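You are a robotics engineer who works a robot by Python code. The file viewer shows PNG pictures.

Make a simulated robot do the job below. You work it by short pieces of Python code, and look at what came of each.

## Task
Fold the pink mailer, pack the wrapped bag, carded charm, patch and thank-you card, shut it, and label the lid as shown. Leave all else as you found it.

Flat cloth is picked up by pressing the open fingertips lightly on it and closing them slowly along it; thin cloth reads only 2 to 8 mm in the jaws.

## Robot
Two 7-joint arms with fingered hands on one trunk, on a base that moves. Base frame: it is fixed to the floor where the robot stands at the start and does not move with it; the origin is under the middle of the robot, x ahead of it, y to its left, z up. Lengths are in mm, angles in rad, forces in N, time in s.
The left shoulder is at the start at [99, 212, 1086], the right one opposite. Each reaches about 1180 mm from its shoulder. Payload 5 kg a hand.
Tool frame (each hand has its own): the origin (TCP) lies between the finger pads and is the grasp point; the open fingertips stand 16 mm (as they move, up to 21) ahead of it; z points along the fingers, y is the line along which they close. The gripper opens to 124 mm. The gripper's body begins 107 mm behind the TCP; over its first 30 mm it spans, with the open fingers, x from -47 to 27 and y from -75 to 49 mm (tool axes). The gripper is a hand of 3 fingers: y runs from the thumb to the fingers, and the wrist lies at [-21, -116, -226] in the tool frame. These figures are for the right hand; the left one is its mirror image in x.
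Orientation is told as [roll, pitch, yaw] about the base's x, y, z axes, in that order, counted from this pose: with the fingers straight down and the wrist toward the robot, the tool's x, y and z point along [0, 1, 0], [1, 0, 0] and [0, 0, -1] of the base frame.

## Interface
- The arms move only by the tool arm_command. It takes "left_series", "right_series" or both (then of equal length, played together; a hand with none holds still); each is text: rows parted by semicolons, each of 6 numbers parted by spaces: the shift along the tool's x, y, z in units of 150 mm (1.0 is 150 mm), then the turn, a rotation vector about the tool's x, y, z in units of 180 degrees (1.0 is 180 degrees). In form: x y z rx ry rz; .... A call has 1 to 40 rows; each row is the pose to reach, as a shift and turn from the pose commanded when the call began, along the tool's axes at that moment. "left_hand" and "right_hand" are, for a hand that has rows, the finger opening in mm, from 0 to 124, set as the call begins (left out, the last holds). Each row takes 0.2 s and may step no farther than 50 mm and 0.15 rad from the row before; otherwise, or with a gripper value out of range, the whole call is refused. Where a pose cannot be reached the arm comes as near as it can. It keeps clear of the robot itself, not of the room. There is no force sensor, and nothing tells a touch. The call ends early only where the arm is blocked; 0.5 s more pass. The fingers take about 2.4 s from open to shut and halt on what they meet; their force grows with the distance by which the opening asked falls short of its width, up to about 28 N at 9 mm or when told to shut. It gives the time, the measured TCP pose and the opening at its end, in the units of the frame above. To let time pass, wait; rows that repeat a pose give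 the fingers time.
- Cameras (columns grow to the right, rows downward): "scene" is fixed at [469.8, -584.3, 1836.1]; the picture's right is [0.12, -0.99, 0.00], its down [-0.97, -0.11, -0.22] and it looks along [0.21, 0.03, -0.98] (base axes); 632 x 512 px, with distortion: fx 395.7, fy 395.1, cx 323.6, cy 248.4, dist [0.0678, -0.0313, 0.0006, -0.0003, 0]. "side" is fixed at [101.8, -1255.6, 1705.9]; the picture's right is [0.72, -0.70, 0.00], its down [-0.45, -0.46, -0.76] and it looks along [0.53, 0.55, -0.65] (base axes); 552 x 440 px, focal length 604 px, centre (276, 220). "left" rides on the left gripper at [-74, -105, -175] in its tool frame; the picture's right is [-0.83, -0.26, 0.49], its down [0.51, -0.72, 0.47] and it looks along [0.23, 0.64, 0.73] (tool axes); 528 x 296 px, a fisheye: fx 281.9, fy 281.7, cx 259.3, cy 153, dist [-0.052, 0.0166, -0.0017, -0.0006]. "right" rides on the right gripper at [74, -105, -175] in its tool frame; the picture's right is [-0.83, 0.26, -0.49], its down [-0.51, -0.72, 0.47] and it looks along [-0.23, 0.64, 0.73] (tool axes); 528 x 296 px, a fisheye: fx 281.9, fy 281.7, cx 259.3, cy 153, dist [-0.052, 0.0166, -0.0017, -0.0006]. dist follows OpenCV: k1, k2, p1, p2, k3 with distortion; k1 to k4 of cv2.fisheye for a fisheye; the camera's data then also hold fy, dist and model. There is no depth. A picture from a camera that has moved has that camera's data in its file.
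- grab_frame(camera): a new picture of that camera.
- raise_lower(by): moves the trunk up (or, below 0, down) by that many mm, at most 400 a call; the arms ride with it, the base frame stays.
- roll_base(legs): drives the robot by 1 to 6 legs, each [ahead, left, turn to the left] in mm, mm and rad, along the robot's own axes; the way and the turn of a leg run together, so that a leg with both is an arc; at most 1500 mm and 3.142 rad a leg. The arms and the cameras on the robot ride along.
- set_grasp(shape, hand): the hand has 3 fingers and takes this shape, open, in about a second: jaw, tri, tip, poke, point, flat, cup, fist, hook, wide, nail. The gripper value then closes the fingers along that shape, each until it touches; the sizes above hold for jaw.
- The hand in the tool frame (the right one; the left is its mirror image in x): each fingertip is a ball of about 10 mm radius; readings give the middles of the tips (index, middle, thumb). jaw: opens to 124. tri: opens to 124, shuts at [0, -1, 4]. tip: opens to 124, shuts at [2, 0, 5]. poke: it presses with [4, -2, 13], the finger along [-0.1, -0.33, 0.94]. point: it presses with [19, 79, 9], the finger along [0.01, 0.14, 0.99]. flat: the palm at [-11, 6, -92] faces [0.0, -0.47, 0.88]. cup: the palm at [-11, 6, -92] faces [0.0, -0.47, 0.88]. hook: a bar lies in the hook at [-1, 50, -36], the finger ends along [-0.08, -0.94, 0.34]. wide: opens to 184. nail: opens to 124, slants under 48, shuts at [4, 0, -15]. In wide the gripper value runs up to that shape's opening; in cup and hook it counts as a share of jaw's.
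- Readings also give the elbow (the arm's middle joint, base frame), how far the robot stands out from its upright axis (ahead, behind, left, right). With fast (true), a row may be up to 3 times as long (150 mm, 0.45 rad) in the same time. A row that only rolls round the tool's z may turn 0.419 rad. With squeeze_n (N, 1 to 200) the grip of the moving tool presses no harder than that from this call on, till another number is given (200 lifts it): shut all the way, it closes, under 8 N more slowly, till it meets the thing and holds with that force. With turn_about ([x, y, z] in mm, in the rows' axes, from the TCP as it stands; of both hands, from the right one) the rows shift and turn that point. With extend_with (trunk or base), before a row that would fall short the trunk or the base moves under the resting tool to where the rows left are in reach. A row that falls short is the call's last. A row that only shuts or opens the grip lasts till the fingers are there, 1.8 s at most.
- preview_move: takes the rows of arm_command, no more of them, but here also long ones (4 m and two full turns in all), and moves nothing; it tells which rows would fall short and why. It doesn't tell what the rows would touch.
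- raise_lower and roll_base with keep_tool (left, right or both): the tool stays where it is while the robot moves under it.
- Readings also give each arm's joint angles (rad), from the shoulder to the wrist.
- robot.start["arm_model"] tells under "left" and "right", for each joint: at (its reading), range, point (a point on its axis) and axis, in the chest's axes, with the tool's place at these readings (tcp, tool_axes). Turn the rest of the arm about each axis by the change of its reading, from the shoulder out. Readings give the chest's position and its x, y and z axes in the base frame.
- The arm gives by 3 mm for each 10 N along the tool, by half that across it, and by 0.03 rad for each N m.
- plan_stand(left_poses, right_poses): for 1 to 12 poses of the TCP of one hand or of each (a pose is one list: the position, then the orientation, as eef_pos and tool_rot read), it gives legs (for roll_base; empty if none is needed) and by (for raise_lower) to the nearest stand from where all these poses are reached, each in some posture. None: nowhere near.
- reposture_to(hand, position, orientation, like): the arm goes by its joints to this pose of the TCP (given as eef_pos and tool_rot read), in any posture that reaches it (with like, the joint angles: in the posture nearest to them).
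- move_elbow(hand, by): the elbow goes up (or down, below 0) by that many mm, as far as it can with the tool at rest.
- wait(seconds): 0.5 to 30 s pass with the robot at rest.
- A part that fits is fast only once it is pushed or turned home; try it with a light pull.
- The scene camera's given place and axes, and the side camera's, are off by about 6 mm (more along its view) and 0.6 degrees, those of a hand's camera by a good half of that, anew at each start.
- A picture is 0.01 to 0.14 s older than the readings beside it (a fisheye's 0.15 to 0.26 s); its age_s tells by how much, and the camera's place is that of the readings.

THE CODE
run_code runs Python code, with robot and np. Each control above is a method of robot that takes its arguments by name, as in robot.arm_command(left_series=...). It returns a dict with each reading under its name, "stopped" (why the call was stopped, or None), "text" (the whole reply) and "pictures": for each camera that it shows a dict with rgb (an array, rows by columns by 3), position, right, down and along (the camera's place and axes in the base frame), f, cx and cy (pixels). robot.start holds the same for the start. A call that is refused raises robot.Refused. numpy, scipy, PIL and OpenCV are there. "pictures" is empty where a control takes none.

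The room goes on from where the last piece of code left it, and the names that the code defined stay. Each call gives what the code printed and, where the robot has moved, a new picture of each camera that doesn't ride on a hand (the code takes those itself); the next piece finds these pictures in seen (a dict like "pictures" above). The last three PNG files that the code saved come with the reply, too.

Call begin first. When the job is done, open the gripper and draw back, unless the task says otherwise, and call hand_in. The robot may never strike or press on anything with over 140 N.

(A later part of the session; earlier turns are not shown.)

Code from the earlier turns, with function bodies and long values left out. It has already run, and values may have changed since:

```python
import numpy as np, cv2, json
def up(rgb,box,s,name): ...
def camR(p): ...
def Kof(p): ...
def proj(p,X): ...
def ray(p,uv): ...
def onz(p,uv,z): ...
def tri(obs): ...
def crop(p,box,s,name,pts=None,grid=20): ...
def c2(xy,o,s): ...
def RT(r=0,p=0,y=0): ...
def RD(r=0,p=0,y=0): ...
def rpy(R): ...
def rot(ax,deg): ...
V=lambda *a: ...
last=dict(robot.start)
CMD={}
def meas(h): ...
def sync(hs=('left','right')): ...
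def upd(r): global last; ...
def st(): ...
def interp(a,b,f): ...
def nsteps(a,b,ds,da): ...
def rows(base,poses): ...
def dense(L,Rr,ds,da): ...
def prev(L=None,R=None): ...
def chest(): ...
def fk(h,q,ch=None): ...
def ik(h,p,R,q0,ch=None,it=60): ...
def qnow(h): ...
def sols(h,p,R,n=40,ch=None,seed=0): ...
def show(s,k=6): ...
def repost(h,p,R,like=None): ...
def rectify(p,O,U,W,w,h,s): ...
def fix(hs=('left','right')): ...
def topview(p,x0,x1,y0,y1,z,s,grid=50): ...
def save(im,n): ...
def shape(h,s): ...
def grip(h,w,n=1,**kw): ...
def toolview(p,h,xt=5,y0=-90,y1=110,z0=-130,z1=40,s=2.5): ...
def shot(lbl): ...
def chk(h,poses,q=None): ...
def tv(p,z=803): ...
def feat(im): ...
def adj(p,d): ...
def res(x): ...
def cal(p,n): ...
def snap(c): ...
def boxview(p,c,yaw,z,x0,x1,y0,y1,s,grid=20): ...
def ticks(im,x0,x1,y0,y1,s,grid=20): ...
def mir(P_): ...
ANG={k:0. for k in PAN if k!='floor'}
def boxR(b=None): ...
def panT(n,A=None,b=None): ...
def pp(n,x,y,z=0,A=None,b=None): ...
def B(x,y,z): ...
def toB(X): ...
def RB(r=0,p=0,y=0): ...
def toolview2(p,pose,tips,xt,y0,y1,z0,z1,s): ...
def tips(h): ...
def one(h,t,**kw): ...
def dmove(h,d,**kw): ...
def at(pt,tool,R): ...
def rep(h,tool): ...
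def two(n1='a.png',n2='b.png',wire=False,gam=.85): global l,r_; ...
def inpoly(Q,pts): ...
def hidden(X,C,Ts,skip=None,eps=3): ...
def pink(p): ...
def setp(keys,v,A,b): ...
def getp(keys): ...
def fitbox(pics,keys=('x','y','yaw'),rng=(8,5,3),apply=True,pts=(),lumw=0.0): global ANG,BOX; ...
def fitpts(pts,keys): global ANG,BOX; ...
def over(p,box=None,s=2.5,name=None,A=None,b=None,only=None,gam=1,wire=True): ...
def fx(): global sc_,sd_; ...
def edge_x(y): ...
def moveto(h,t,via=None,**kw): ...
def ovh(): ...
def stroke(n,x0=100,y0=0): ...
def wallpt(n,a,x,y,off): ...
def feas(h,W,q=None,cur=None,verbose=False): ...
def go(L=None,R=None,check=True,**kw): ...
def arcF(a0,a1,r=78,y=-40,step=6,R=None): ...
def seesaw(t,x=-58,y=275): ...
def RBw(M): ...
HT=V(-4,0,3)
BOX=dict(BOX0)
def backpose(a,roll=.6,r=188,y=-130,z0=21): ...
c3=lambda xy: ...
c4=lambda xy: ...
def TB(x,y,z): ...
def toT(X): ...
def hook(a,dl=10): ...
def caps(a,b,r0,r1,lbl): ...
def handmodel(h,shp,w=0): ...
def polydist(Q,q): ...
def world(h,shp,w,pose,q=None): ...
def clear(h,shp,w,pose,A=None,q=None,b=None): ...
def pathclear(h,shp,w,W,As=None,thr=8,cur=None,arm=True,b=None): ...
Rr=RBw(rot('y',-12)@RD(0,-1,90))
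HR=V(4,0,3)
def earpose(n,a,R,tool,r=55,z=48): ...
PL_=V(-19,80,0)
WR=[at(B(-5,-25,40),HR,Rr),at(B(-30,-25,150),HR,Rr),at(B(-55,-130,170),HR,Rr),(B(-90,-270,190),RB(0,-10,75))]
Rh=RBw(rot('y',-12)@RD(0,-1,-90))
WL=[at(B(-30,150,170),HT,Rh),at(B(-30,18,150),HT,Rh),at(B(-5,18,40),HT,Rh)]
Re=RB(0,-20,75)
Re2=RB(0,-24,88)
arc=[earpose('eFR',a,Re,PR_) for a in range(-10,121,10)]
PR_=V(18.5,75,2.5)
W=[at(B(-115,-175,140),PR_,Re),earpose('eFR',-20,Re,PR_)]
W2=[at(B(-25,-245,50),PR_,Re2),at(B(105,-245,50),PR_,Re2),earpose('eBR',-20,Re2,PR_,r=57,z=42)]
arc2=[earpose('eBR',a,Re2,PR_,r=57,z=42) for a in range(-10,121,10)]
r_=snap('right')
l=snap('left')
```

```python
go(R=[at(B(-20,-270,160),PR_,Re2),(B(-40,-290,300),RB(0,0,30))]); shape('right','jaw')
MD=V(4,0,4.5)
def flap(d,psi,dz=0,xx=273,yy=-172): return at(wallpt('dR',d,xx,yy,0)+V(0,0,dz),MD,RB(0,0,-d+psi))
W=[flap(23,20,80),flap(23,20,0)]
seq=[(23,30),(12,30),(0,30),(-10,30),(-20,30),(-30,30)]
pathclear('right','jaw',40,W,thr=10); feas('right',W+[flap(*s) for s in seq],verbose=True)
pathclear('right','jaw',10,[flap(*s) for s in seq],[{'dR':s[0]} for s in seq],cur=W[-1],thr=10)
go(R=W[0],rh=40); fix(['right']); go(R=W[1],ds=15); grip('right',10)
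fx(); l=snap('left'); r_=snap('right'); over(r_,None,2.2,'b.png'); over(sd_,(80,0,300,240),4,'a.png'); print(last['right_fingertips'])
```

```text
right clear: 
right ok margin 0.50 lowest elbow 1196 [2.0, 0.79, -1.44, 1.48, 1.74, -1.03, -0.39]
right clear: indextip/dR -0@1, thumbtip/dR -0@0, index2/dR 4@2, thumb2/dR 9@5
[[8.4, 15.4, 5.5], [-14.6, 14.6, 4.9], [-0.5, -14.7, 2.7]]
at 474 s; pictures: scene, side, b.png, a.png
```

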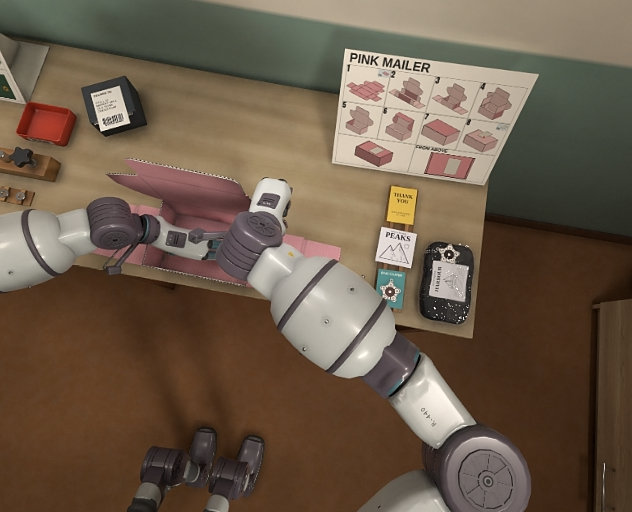

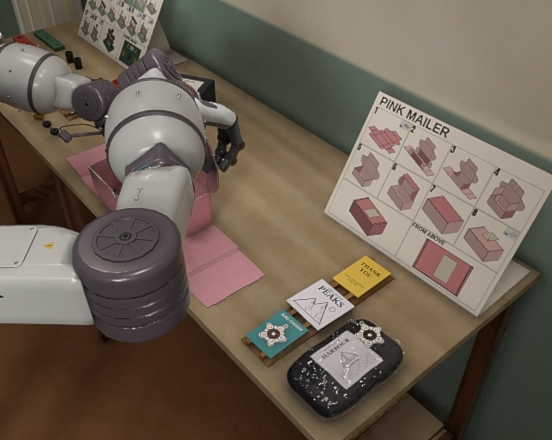

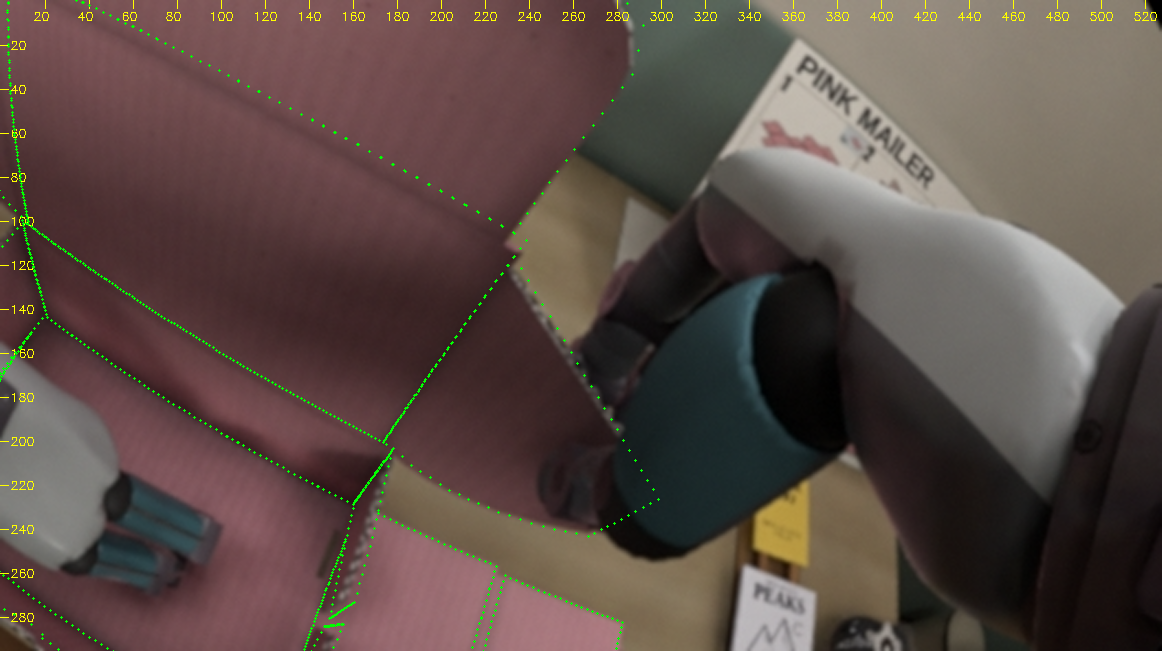

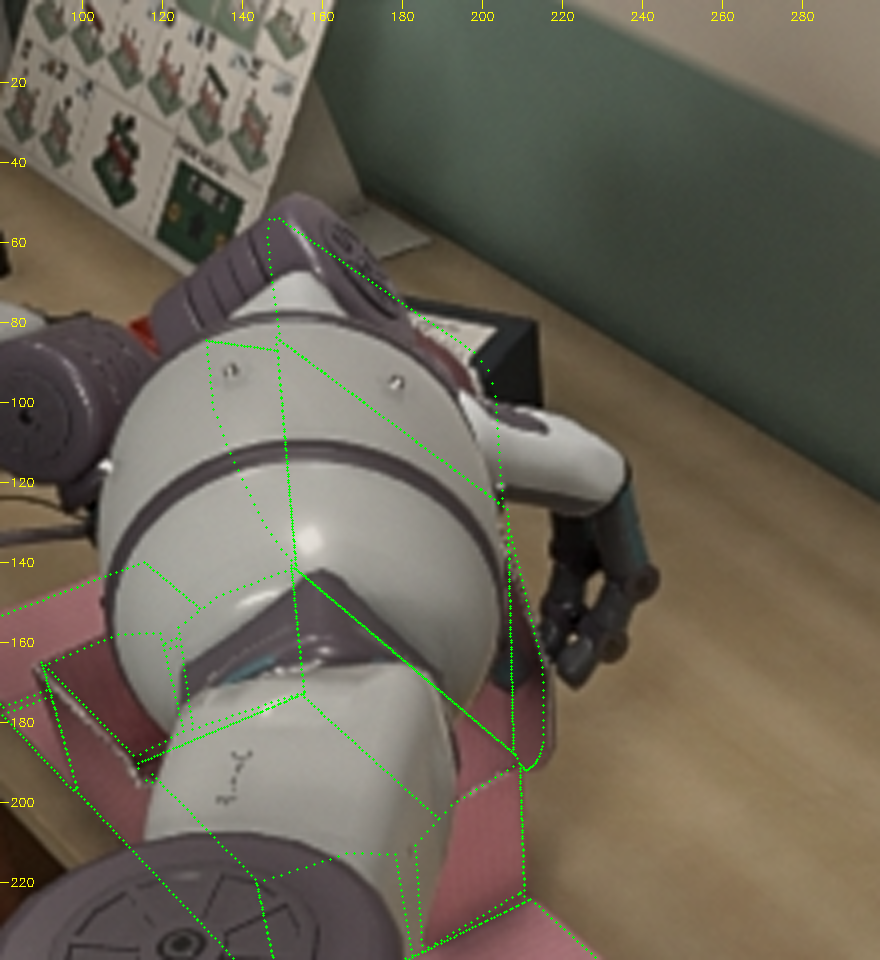

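```python
go(R=[flap(*s) for s in seq],ds=8,da=.08)
r_=snap('right'); A_=dict(ANG); ANG['dR']=-28; over(r_,None,2.2,'b.png'); print(last['right_fingertips']); upd(robot.wait(seconds=1))
go(R=[flap(*s) for s in [(-15,25),(0,15),(2,5)]],ds=8,da=.08); grip('right',50); go(R=flap(2,5,90)); go(R=(B(-60,-300,300),RB(0,0,40)))
ANG['dR']=2; fx(); l=snap('left'); r_=snap('right'); fitbox([sc_,sd_,r_,l],('x','y','yaw','B','lid','dR','dL')); over(l,None,2.2,'a.png'); over(sc_,(40,130,400,400),3.2,'c.png')
```

```text
[[8.1, 14.4, 4.8], [-14.9, 14.5, 5.5], [0.3, -17.3, 3.4]]
fit {'x': 660.5, 'y': -274.4, 'yaw': -5.0, 'B': 87.8, 'lid': 0.6, 'dR': -3.5, 'dL': 1.7} n 679 med 0.49
at 487 s; pictures: scene, side, b.png, a.png, c.png
```

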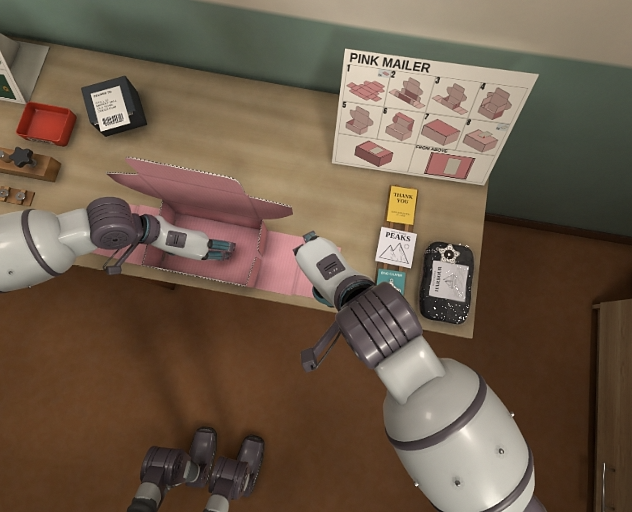

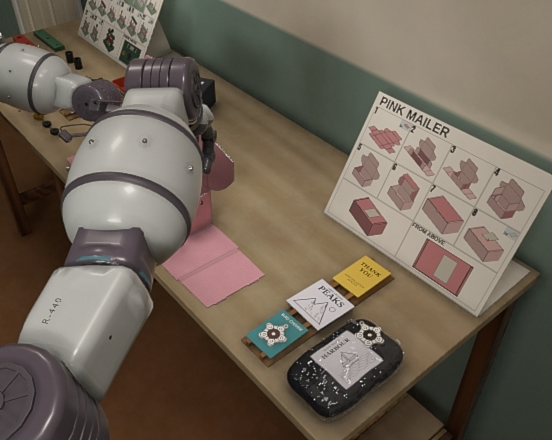

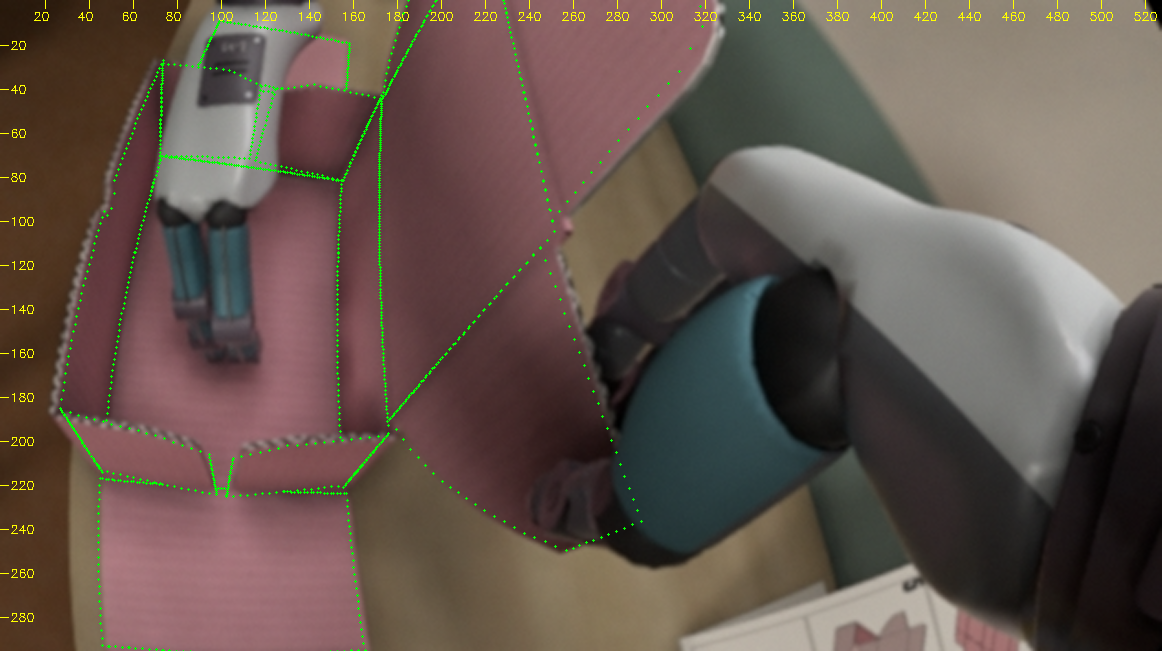

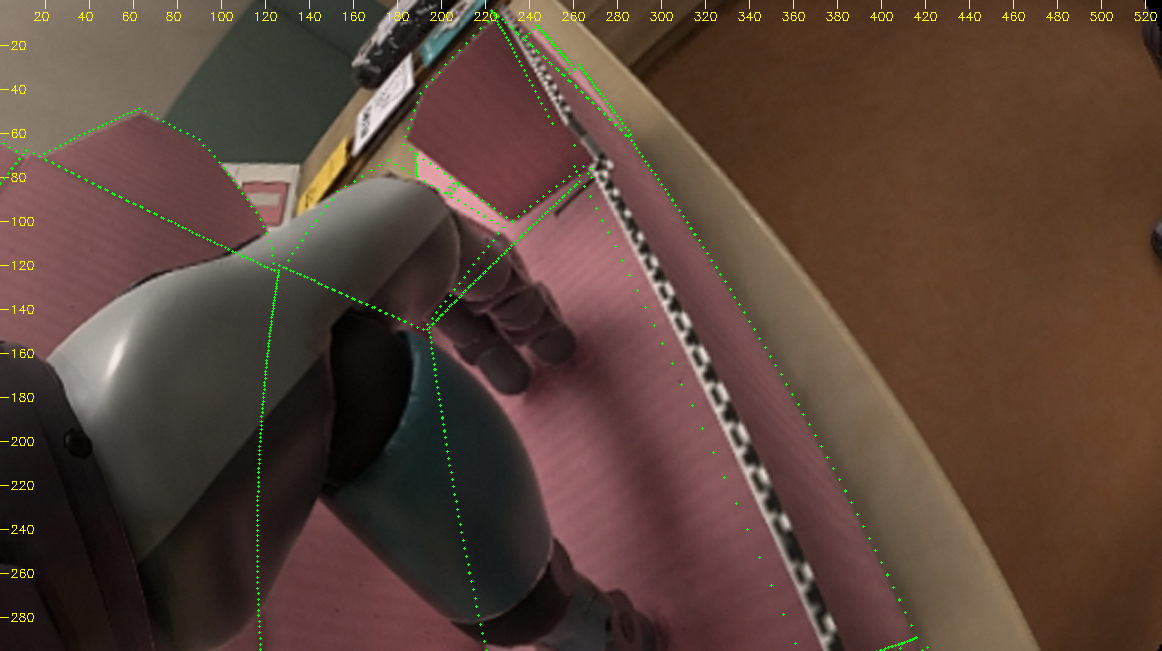

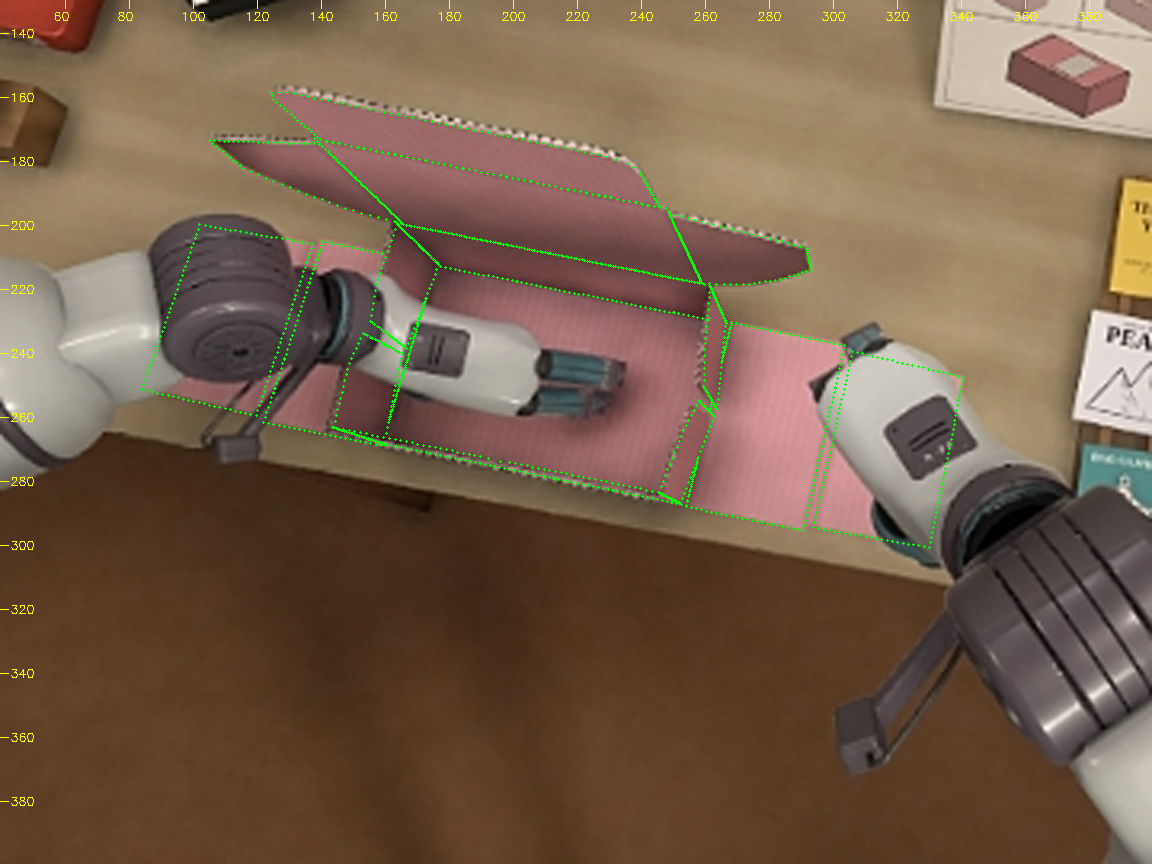

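```python
ANG['dL']=0
ti,tt=V(-8,59,5),V(0.5,-61,3)
Rk=rot('z',-3.95)@rot('y',9)@RD(0,-1,-90); dv=Rk@(tt-ti); yo=np.degrees(np.arctan2(dv[0],dv[1]))-3.95; Rk=rot('z',yo)@Rk; print(yo,Rk@(tt-ti))
MK=(ti+tt)/2
W=[at(B(-5,18,22),HT,Rh),at(B(-40,5,21),MK,Rk),at(B(-66,5,21),MK,Rk)]
pathclear('left','jaw',100,W,thr=12)
go(L=W[:2],ds=10); fix(['left'])
c=toT(BOX['c']); print(c)
go(L=at(TB(38-66.5,c[1]+5,21),MK,Rk),ds=6)
BOX['c']=TB(38,c[1],1.2); BOX['yaw']=-3.95
go(L=at(B(-20,5,24),MK,Rk),ds=10)
fx(); l=snap('left'); r_=snap('right'); fitbox([sc_,sd_,r_,l],('x','y','yaw','B','lid','F')); print(ovh()); over(sc_,(40,130,400,400),3.2,'c.png')
```

```text
3.9943812593281 [  8.3 120.   -1.4]
left clear: thumbtip/F -1@2, indextip/floor 0@0, thumbtip/floor 1@0, thumb2/F 1@2, indextip/table 2@0, indextip/F 2@2, thumbtip/table 3@0, index2/F 4@2, middletip/floor 5@0, thumb1/F 6@2, index1/F 6@2, wrist/dL 7@1, middletip/table 7@0, wrist/lid 8@1, wrist/tuck 9@1
[102.9  12.7   1.2]
fit {'x': 594.5, 'y': -270.0, 'yaw': -2.7, 'B': 85.6, 'lid': 2.3, 'F': 86.6} n 519 med 0.65
36.91064289783344
at 494 s; pictures: scene, side, c.png
```

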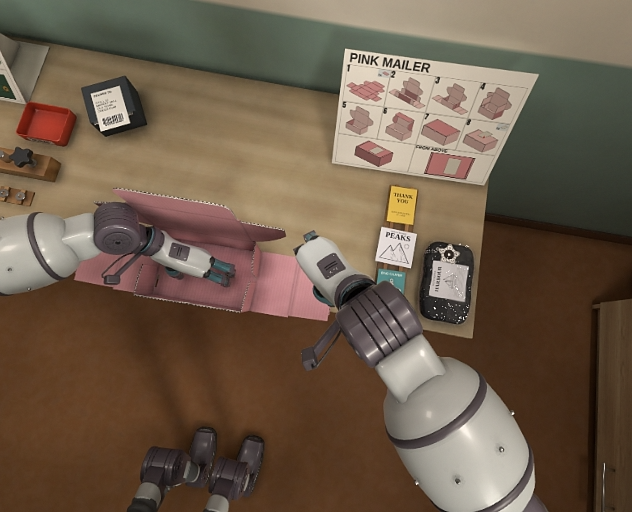

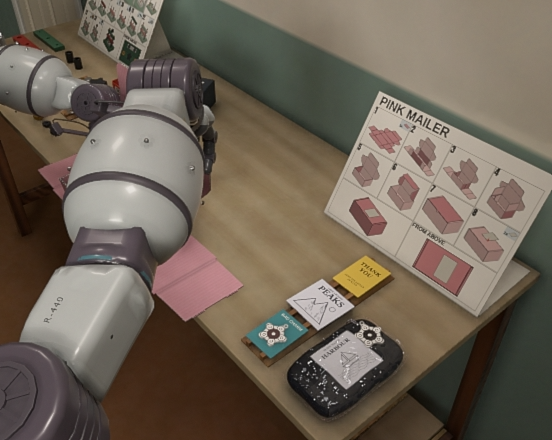

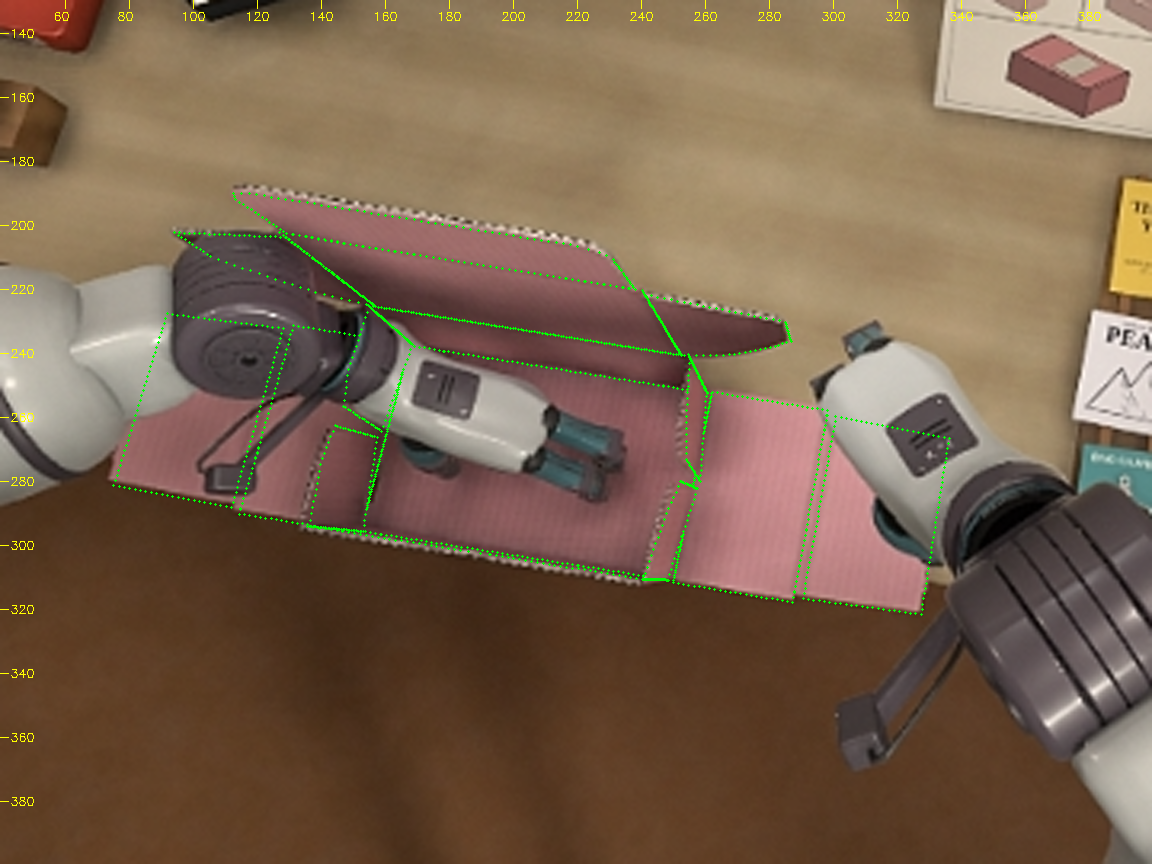

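```python
Rh=RBw(rot('y',-12)@RD(0,-1,-90))
go(L=[at(B(-25,10,26),HT,Rh),at(B(0,12,26),HT,Rh)],ds=10); fix(['left']); go(L=at(B(0,12,8),HT,Rh),ds=6); rep('left',HT)
shape('right','point')
fx(); l=snap('left'); r_=snap('right'); fitbox([sc_,sd_,r_,l],('x','y','yaw','B','lid','F','dL')); print(ovh(),last['right_fingertips'])
PR_=np.array(last['right_fingertips'][0])
Rs=RB(0,-65,20)
def sidepose(s,a,R,tool,x=-61,r=80):
    sg=1 if s=='L' else -1
    return at(wallpt('o'+s,a,x,sg*(126.5+r),-11),tool,R)
W=[at(B(-60,-330,160),PR_,RB(0,-25,30)),at(B(-125,-260,20),PR_,RB(0,-45,25)),at(B(-120,-210,-30),PR_,Rs),sidepose('R',-12,Rs,PR_)]
aa=list(range(-6,91,6)); arc=[sidepose('R',a,Rs,PR_) for a in aa]
feas('right',W+arc,verbose=True); pathclear('right','point',0,W+arc,[{}]*4+[{'oR':max(a,0)} for a in aa],thr=12)
```

```text
left [ 1.5 11.4 15.7] cmd [-0. 12.  8.] 98.2 [[-8.4, 59.1, 5.0], [16.7, 59.7, 5.7], [-0.1, -61.4, 3.7]]
fit {'x': 595.3, 'y': -268.9, 'yaw': -2.6, 'B': 86.7, 'lid': 0.8, 'F': 86.1, 'dL': -0.3} n 531 med 0.54
37.6621958704369 [[19.0, 82.0, -2.1], [-13.8, -10.3, -63.6], [22.6, 41.6, -33.7]]
right ok margin 0.00 lowest elbow 1050 [1.75, 0.97, -2.38, 2.14, -1.3, -1.46, 2.31]
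right clear: index2/oR -5@5, indextip/oR -4@5, index2/rR -0@5, indextip/eFR 1@20, indextip/rR 3@5, index2/iR 6@6, index2/eFR 6@20, indextip/iR 9@7, index1/oR 10@5, index2/F 11@20, indextip/F 12@20
at 499 s; pictures: scene, side
```

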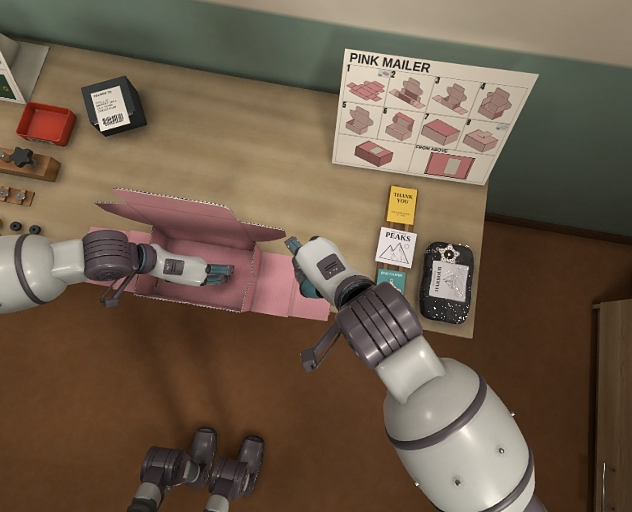

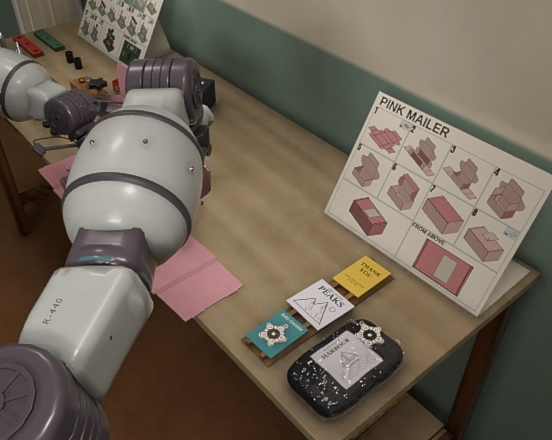

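```python
go(L=at(B(0,12,32),HT,Rh),ds=8)
r=upd(robot.roll_base(legs=[[-90,0,0]],keep_tool='both')); print(r['stopped'],last['robot x, y, heading']); st(); sync()
go(L=at(B(0,12,26),HT,Rh),ds=10); fix(['left']); go(L=at(B(0,12,8),HT,Rh),ds=6); rep('left',HT)
feas('right',W+arc,verbose=True)
go(R=W[:3]); fix(['right']); go(R=W[3],ds=12)
go(R=arc,ds=10)
ANG['oR']=90; fx(); l=snap('left'); r_=snap('right'); fitbox([sc_,sd_,r_,l],('x','y','yaw','B','lid','oR','rR')); over(l,None,2.2,'a.png'); over(sd_,(10,0,360,340),3.2,'b.png'); upd(robot.wait(seconds=1))
go(R=[sidepose('R',a,Rs,PR_) for a in range(84,41,-6)],ds=12)
ANG['oR']=60; fx(); l=snap('left'); r_=snap('right'); fitbox([sc_,sd_,r_,l],('x','y','yaw','B','lid','oR','rR')); over(sd_,(10,0,360,340),3.2,'c.png')
```

```text
None [-157.6, -234.1, -0.057]
left [ 597.5 -257.6  837.2] [ 11.9  -1.1 -92.8] w 100.2 jaw err [-1.6 -0.5  1.6] 0.2
right [ 573.9 -567.8 1097.7] [-0.1 -0.2 34.7] w 118.7 point err [ 0.7 -0.1 -2.1] 0.2
t 503.2 stopped None
left [-1.1 12.3 15. ] cmd [-0. 12.  8.] 99.2 [[-8.4, 59.7, 5.1], [16.7, 59.7, 5.7], [1.1, -60.7, 2.5]]
right ok margin 0.37 lowest elbow 1001 [1.34, 1.04, -1.71, 1.99, -1.35, -1.06, 2.32]
fit {'x': 596.0, 'y': -268.9, 'yaw': -2.9, 'B': 88.2, 'lid': -1.4, 'oR': 85.5, 'rR': 7.6} n 525 med 0.41
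fit {'x': 594.9, 'y': -268.3, 'yaw': -2.9, 'B': 87.1, 'lid': -0.1, 'oR': 64.2, 'rR': -5.3} n 530 med 0.5
at 520 s; pictures: scene, side, a.png, b.png, c.png
```

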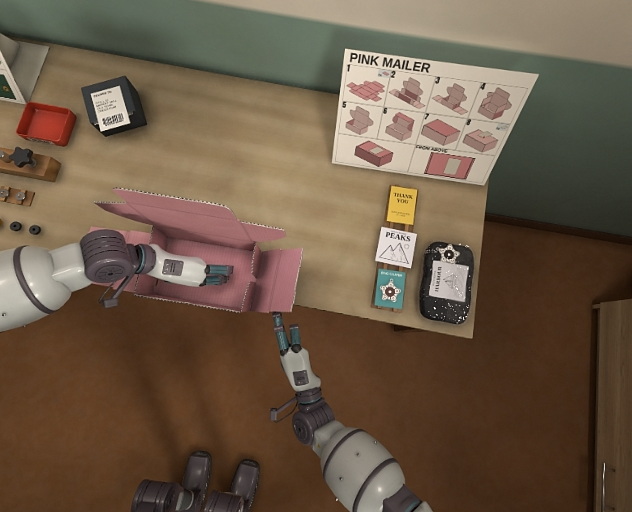

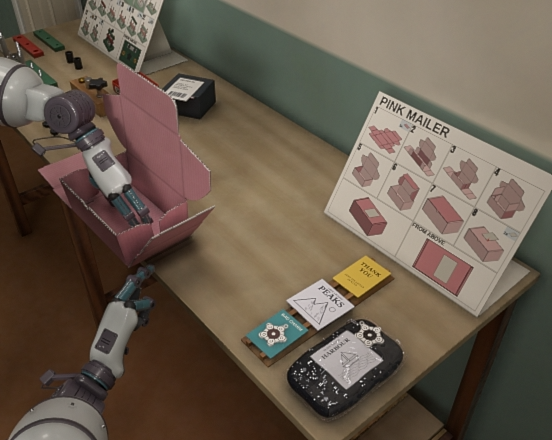

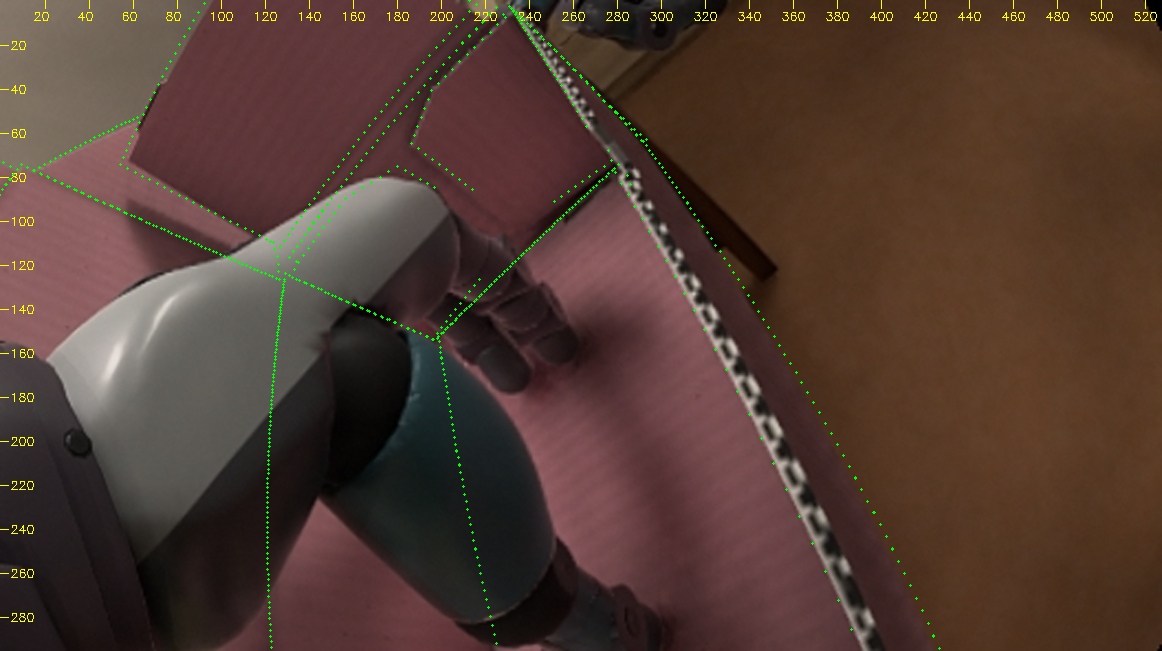

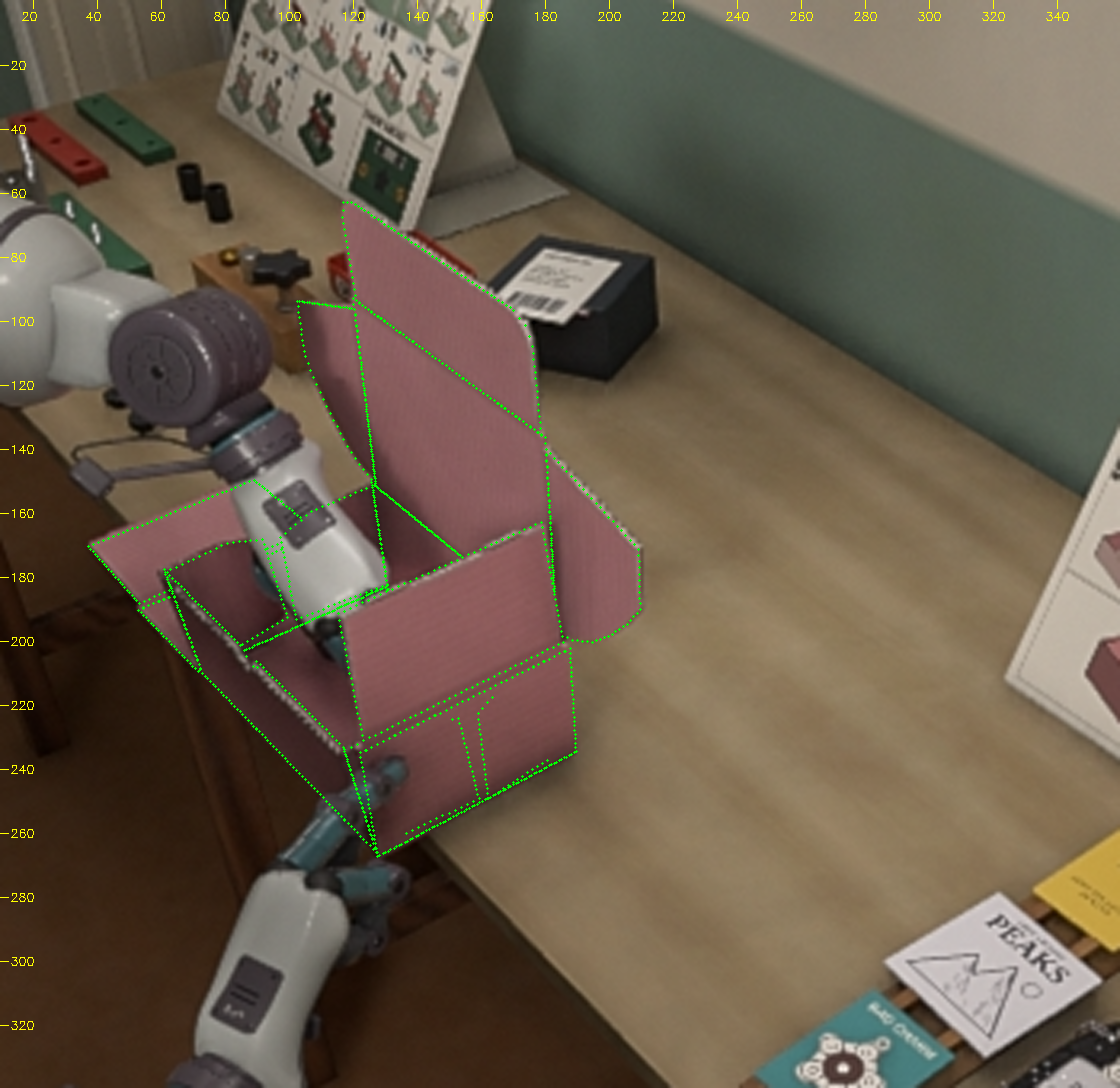

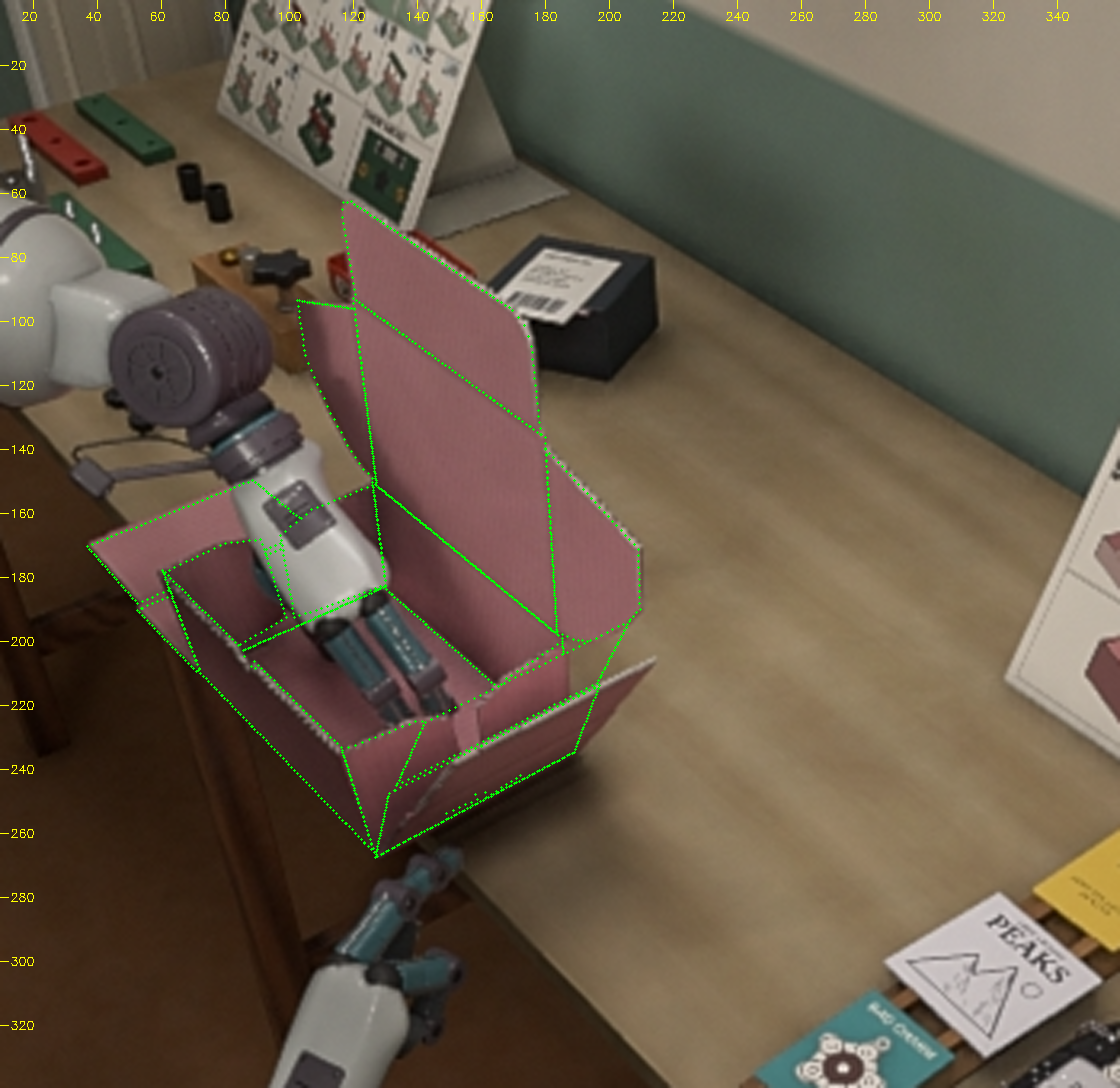

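```python
ANG['rR']=0
c5=lambda xy:c2(xy,(10,0),3.2)
fitpts([(sd_,'iR',(72,-326),c5((657,659))),(sd_,'iR',(-72,-326),c5((455,762)))],('oR',))
go(R=[at(B(-130,-200,50),PR_,Rs),at(B(-130,-200,170),PR_,RB(0,-25,25)),(B(-120,-180,260),RB(0,0,25))]); shape('right','jaw')
WL=[at(B(0,12,40),HT,Rh),at(B(-25,18,150),HT,Rh),at(B(-40,150,170),HT,Rh),(B(-90,280,200),RB(0,-10,-40))]
pathclear('left','jaw',100,WL); go(L=WL); shape('left','point')
Rr=RB(0,0,15)
WR=[(B(-20,-60,200),Rr),(B(10,-60,130),Rr),(B(10,-60,35),Rr)]
pathclear('right','jaw',40,WR,thr=15); go(R=WR,rh=40); fix(['right']); go(R=(B(10,-60,13),Rr),ds=6); st()
fx(); l=snap('left'); r_=snap('right'); fitbox([sc_,sd_,r_,l],('x','y','yaw','B','lid','oR')); print(ovh())
PL_=np.array(last['left_fingertips'][0]); print(PL_)
Rs=RB(0,-65,-20)
W=[at(B(-100,300,120),PL_,RB(0,-25,-30)),at(B(-125,260,20),PL_,RB(0,-45,-25)),at(B(-120,210,-30),PL_,Rs),sidepose('L',-12,Rs,PL_,x=-57)]
arc=[sidepose('L',a,Rs,PL_,x=-57) for a in aa]
feas('left',W+arc,verbose=True); pathclear('left','point',0,W+arc,[{}]*4+[{'oL':max(a,0)} for a in aa],thr=12)
```

```text
{'oR': 53.3} [0.7 1.1]
left clear: indextip/floor 5@0, thumbtip/floor 5@0, indextip/table 7@0, thumbtip/table 7@0
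right clear: middle1/B 1@2, middle2/B 2@2, middle1/lid 3@2, middle2/lid 3@2
left [ 515.7   16.4 1000.3] [  0.3 -10.3 -43.2] w 119.1 point err [-3.6  0.5  0.5] 0.5
right [ 603.2 -328.5  819.7] [-0.2 -0.2 12.3] w 38.8 jaw err [1.3 0.2 6.9] 0.3
t 536.3 stopped None
fit {'x': 595.8, 'y': -266.8, 'yaw': -2.5, 'B': 81.6, 'lid': 0.7, 'oR': 53.0} n 592 med 0.59
38.03864402671718
[-18.9  78.    0.2]
left ok margin 0.28 lowest elbow 1050 [1.69, 0.99, -2.15, 2.0, -1.24, -1.27, 2.38]
left clear: index2/oL -10@5, indextip/oL -8@5, index2/rL -4@7, indextip/rL -1@9, indextip/eFL 1@20, index2/iL 2@8, index1/oL 6@5, indextip/iL 6@11, index2/eFL 7@20, index1/rL 10@5, index1/iL 10@7
at 536 s; pictures: scene, side
```

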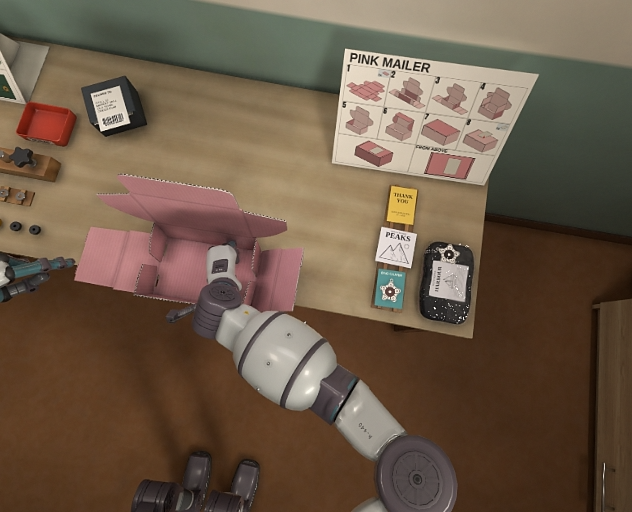

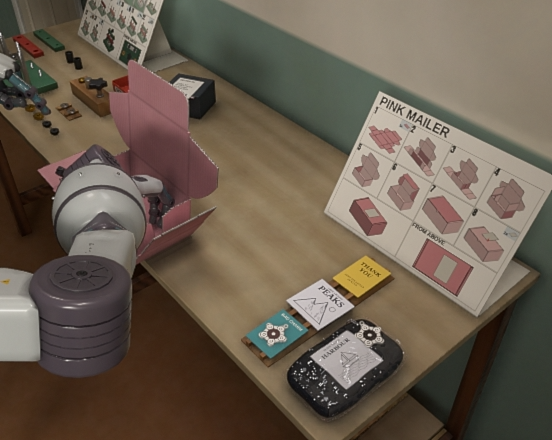

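```python
Rr=RB(0,-3,25)
go(R=(B(8,-60,30),CMD['right'][1]),ds=8); go(R=(B(-2,-60,30),Rr),rh=18,hold=3); fix(['right']); go(R=(B(-2,-60,13),Rr),ds=6)
fx(); r_=snap('right'); fitbox([sc_,sd_,r_],('x','y','yaw','B','lid','oR'))
W=[at(B(-100,300,120),PL_,RB(0,-25,-30)),at(B(-125,260,20),PL_,RB(0,-45,-25)),at(B(-120,210,-30),PL_,Rs),sidepose('L',-14,Rs,PL_,x=-57)]
arc=[sidepose('L',a,Rs,PL_,x=-57) for a in aa]
go(L=W[:3]); fix(['left']); go(L=W[3],ds=12)
go(L=arc,ds=10)
ANG['oL']=90; fx(); l=snap('left'); r_=snap('right'); over(r_,None,2.2,'a.png'); upd(robot.wait(seconds=1))
go(L=[sidepose('L',a,Rs,PL_,x=-57) for a in range(84,35,-6)],ds=12)
ANG['oL']=54; fx(); l=snap('left'); r_=snap('right'); fitbox([sc_,sd_,r_,l],('x','y','yaw','B','lid','oL')); over(sc_,(40,130,400,400),3.2,'c.png'); over(l,None,2.2,'b.png')
```

```text
fit {'x': 595.6, 'y': -268.9, 'yaw': -2.3, 'B': 82.0, 'lid': 0.0, 'oR': 53.2} n 440 med 0.49
fit {'x': 594.9, 'y': -268.2, 'yaw': -2.1, 'B': 82.2, 'lid': -0.6, 'oL': 55.5} n 534 med 0.59
at 555 s; pictures: scene, side, a.png, c.png, b.png
```

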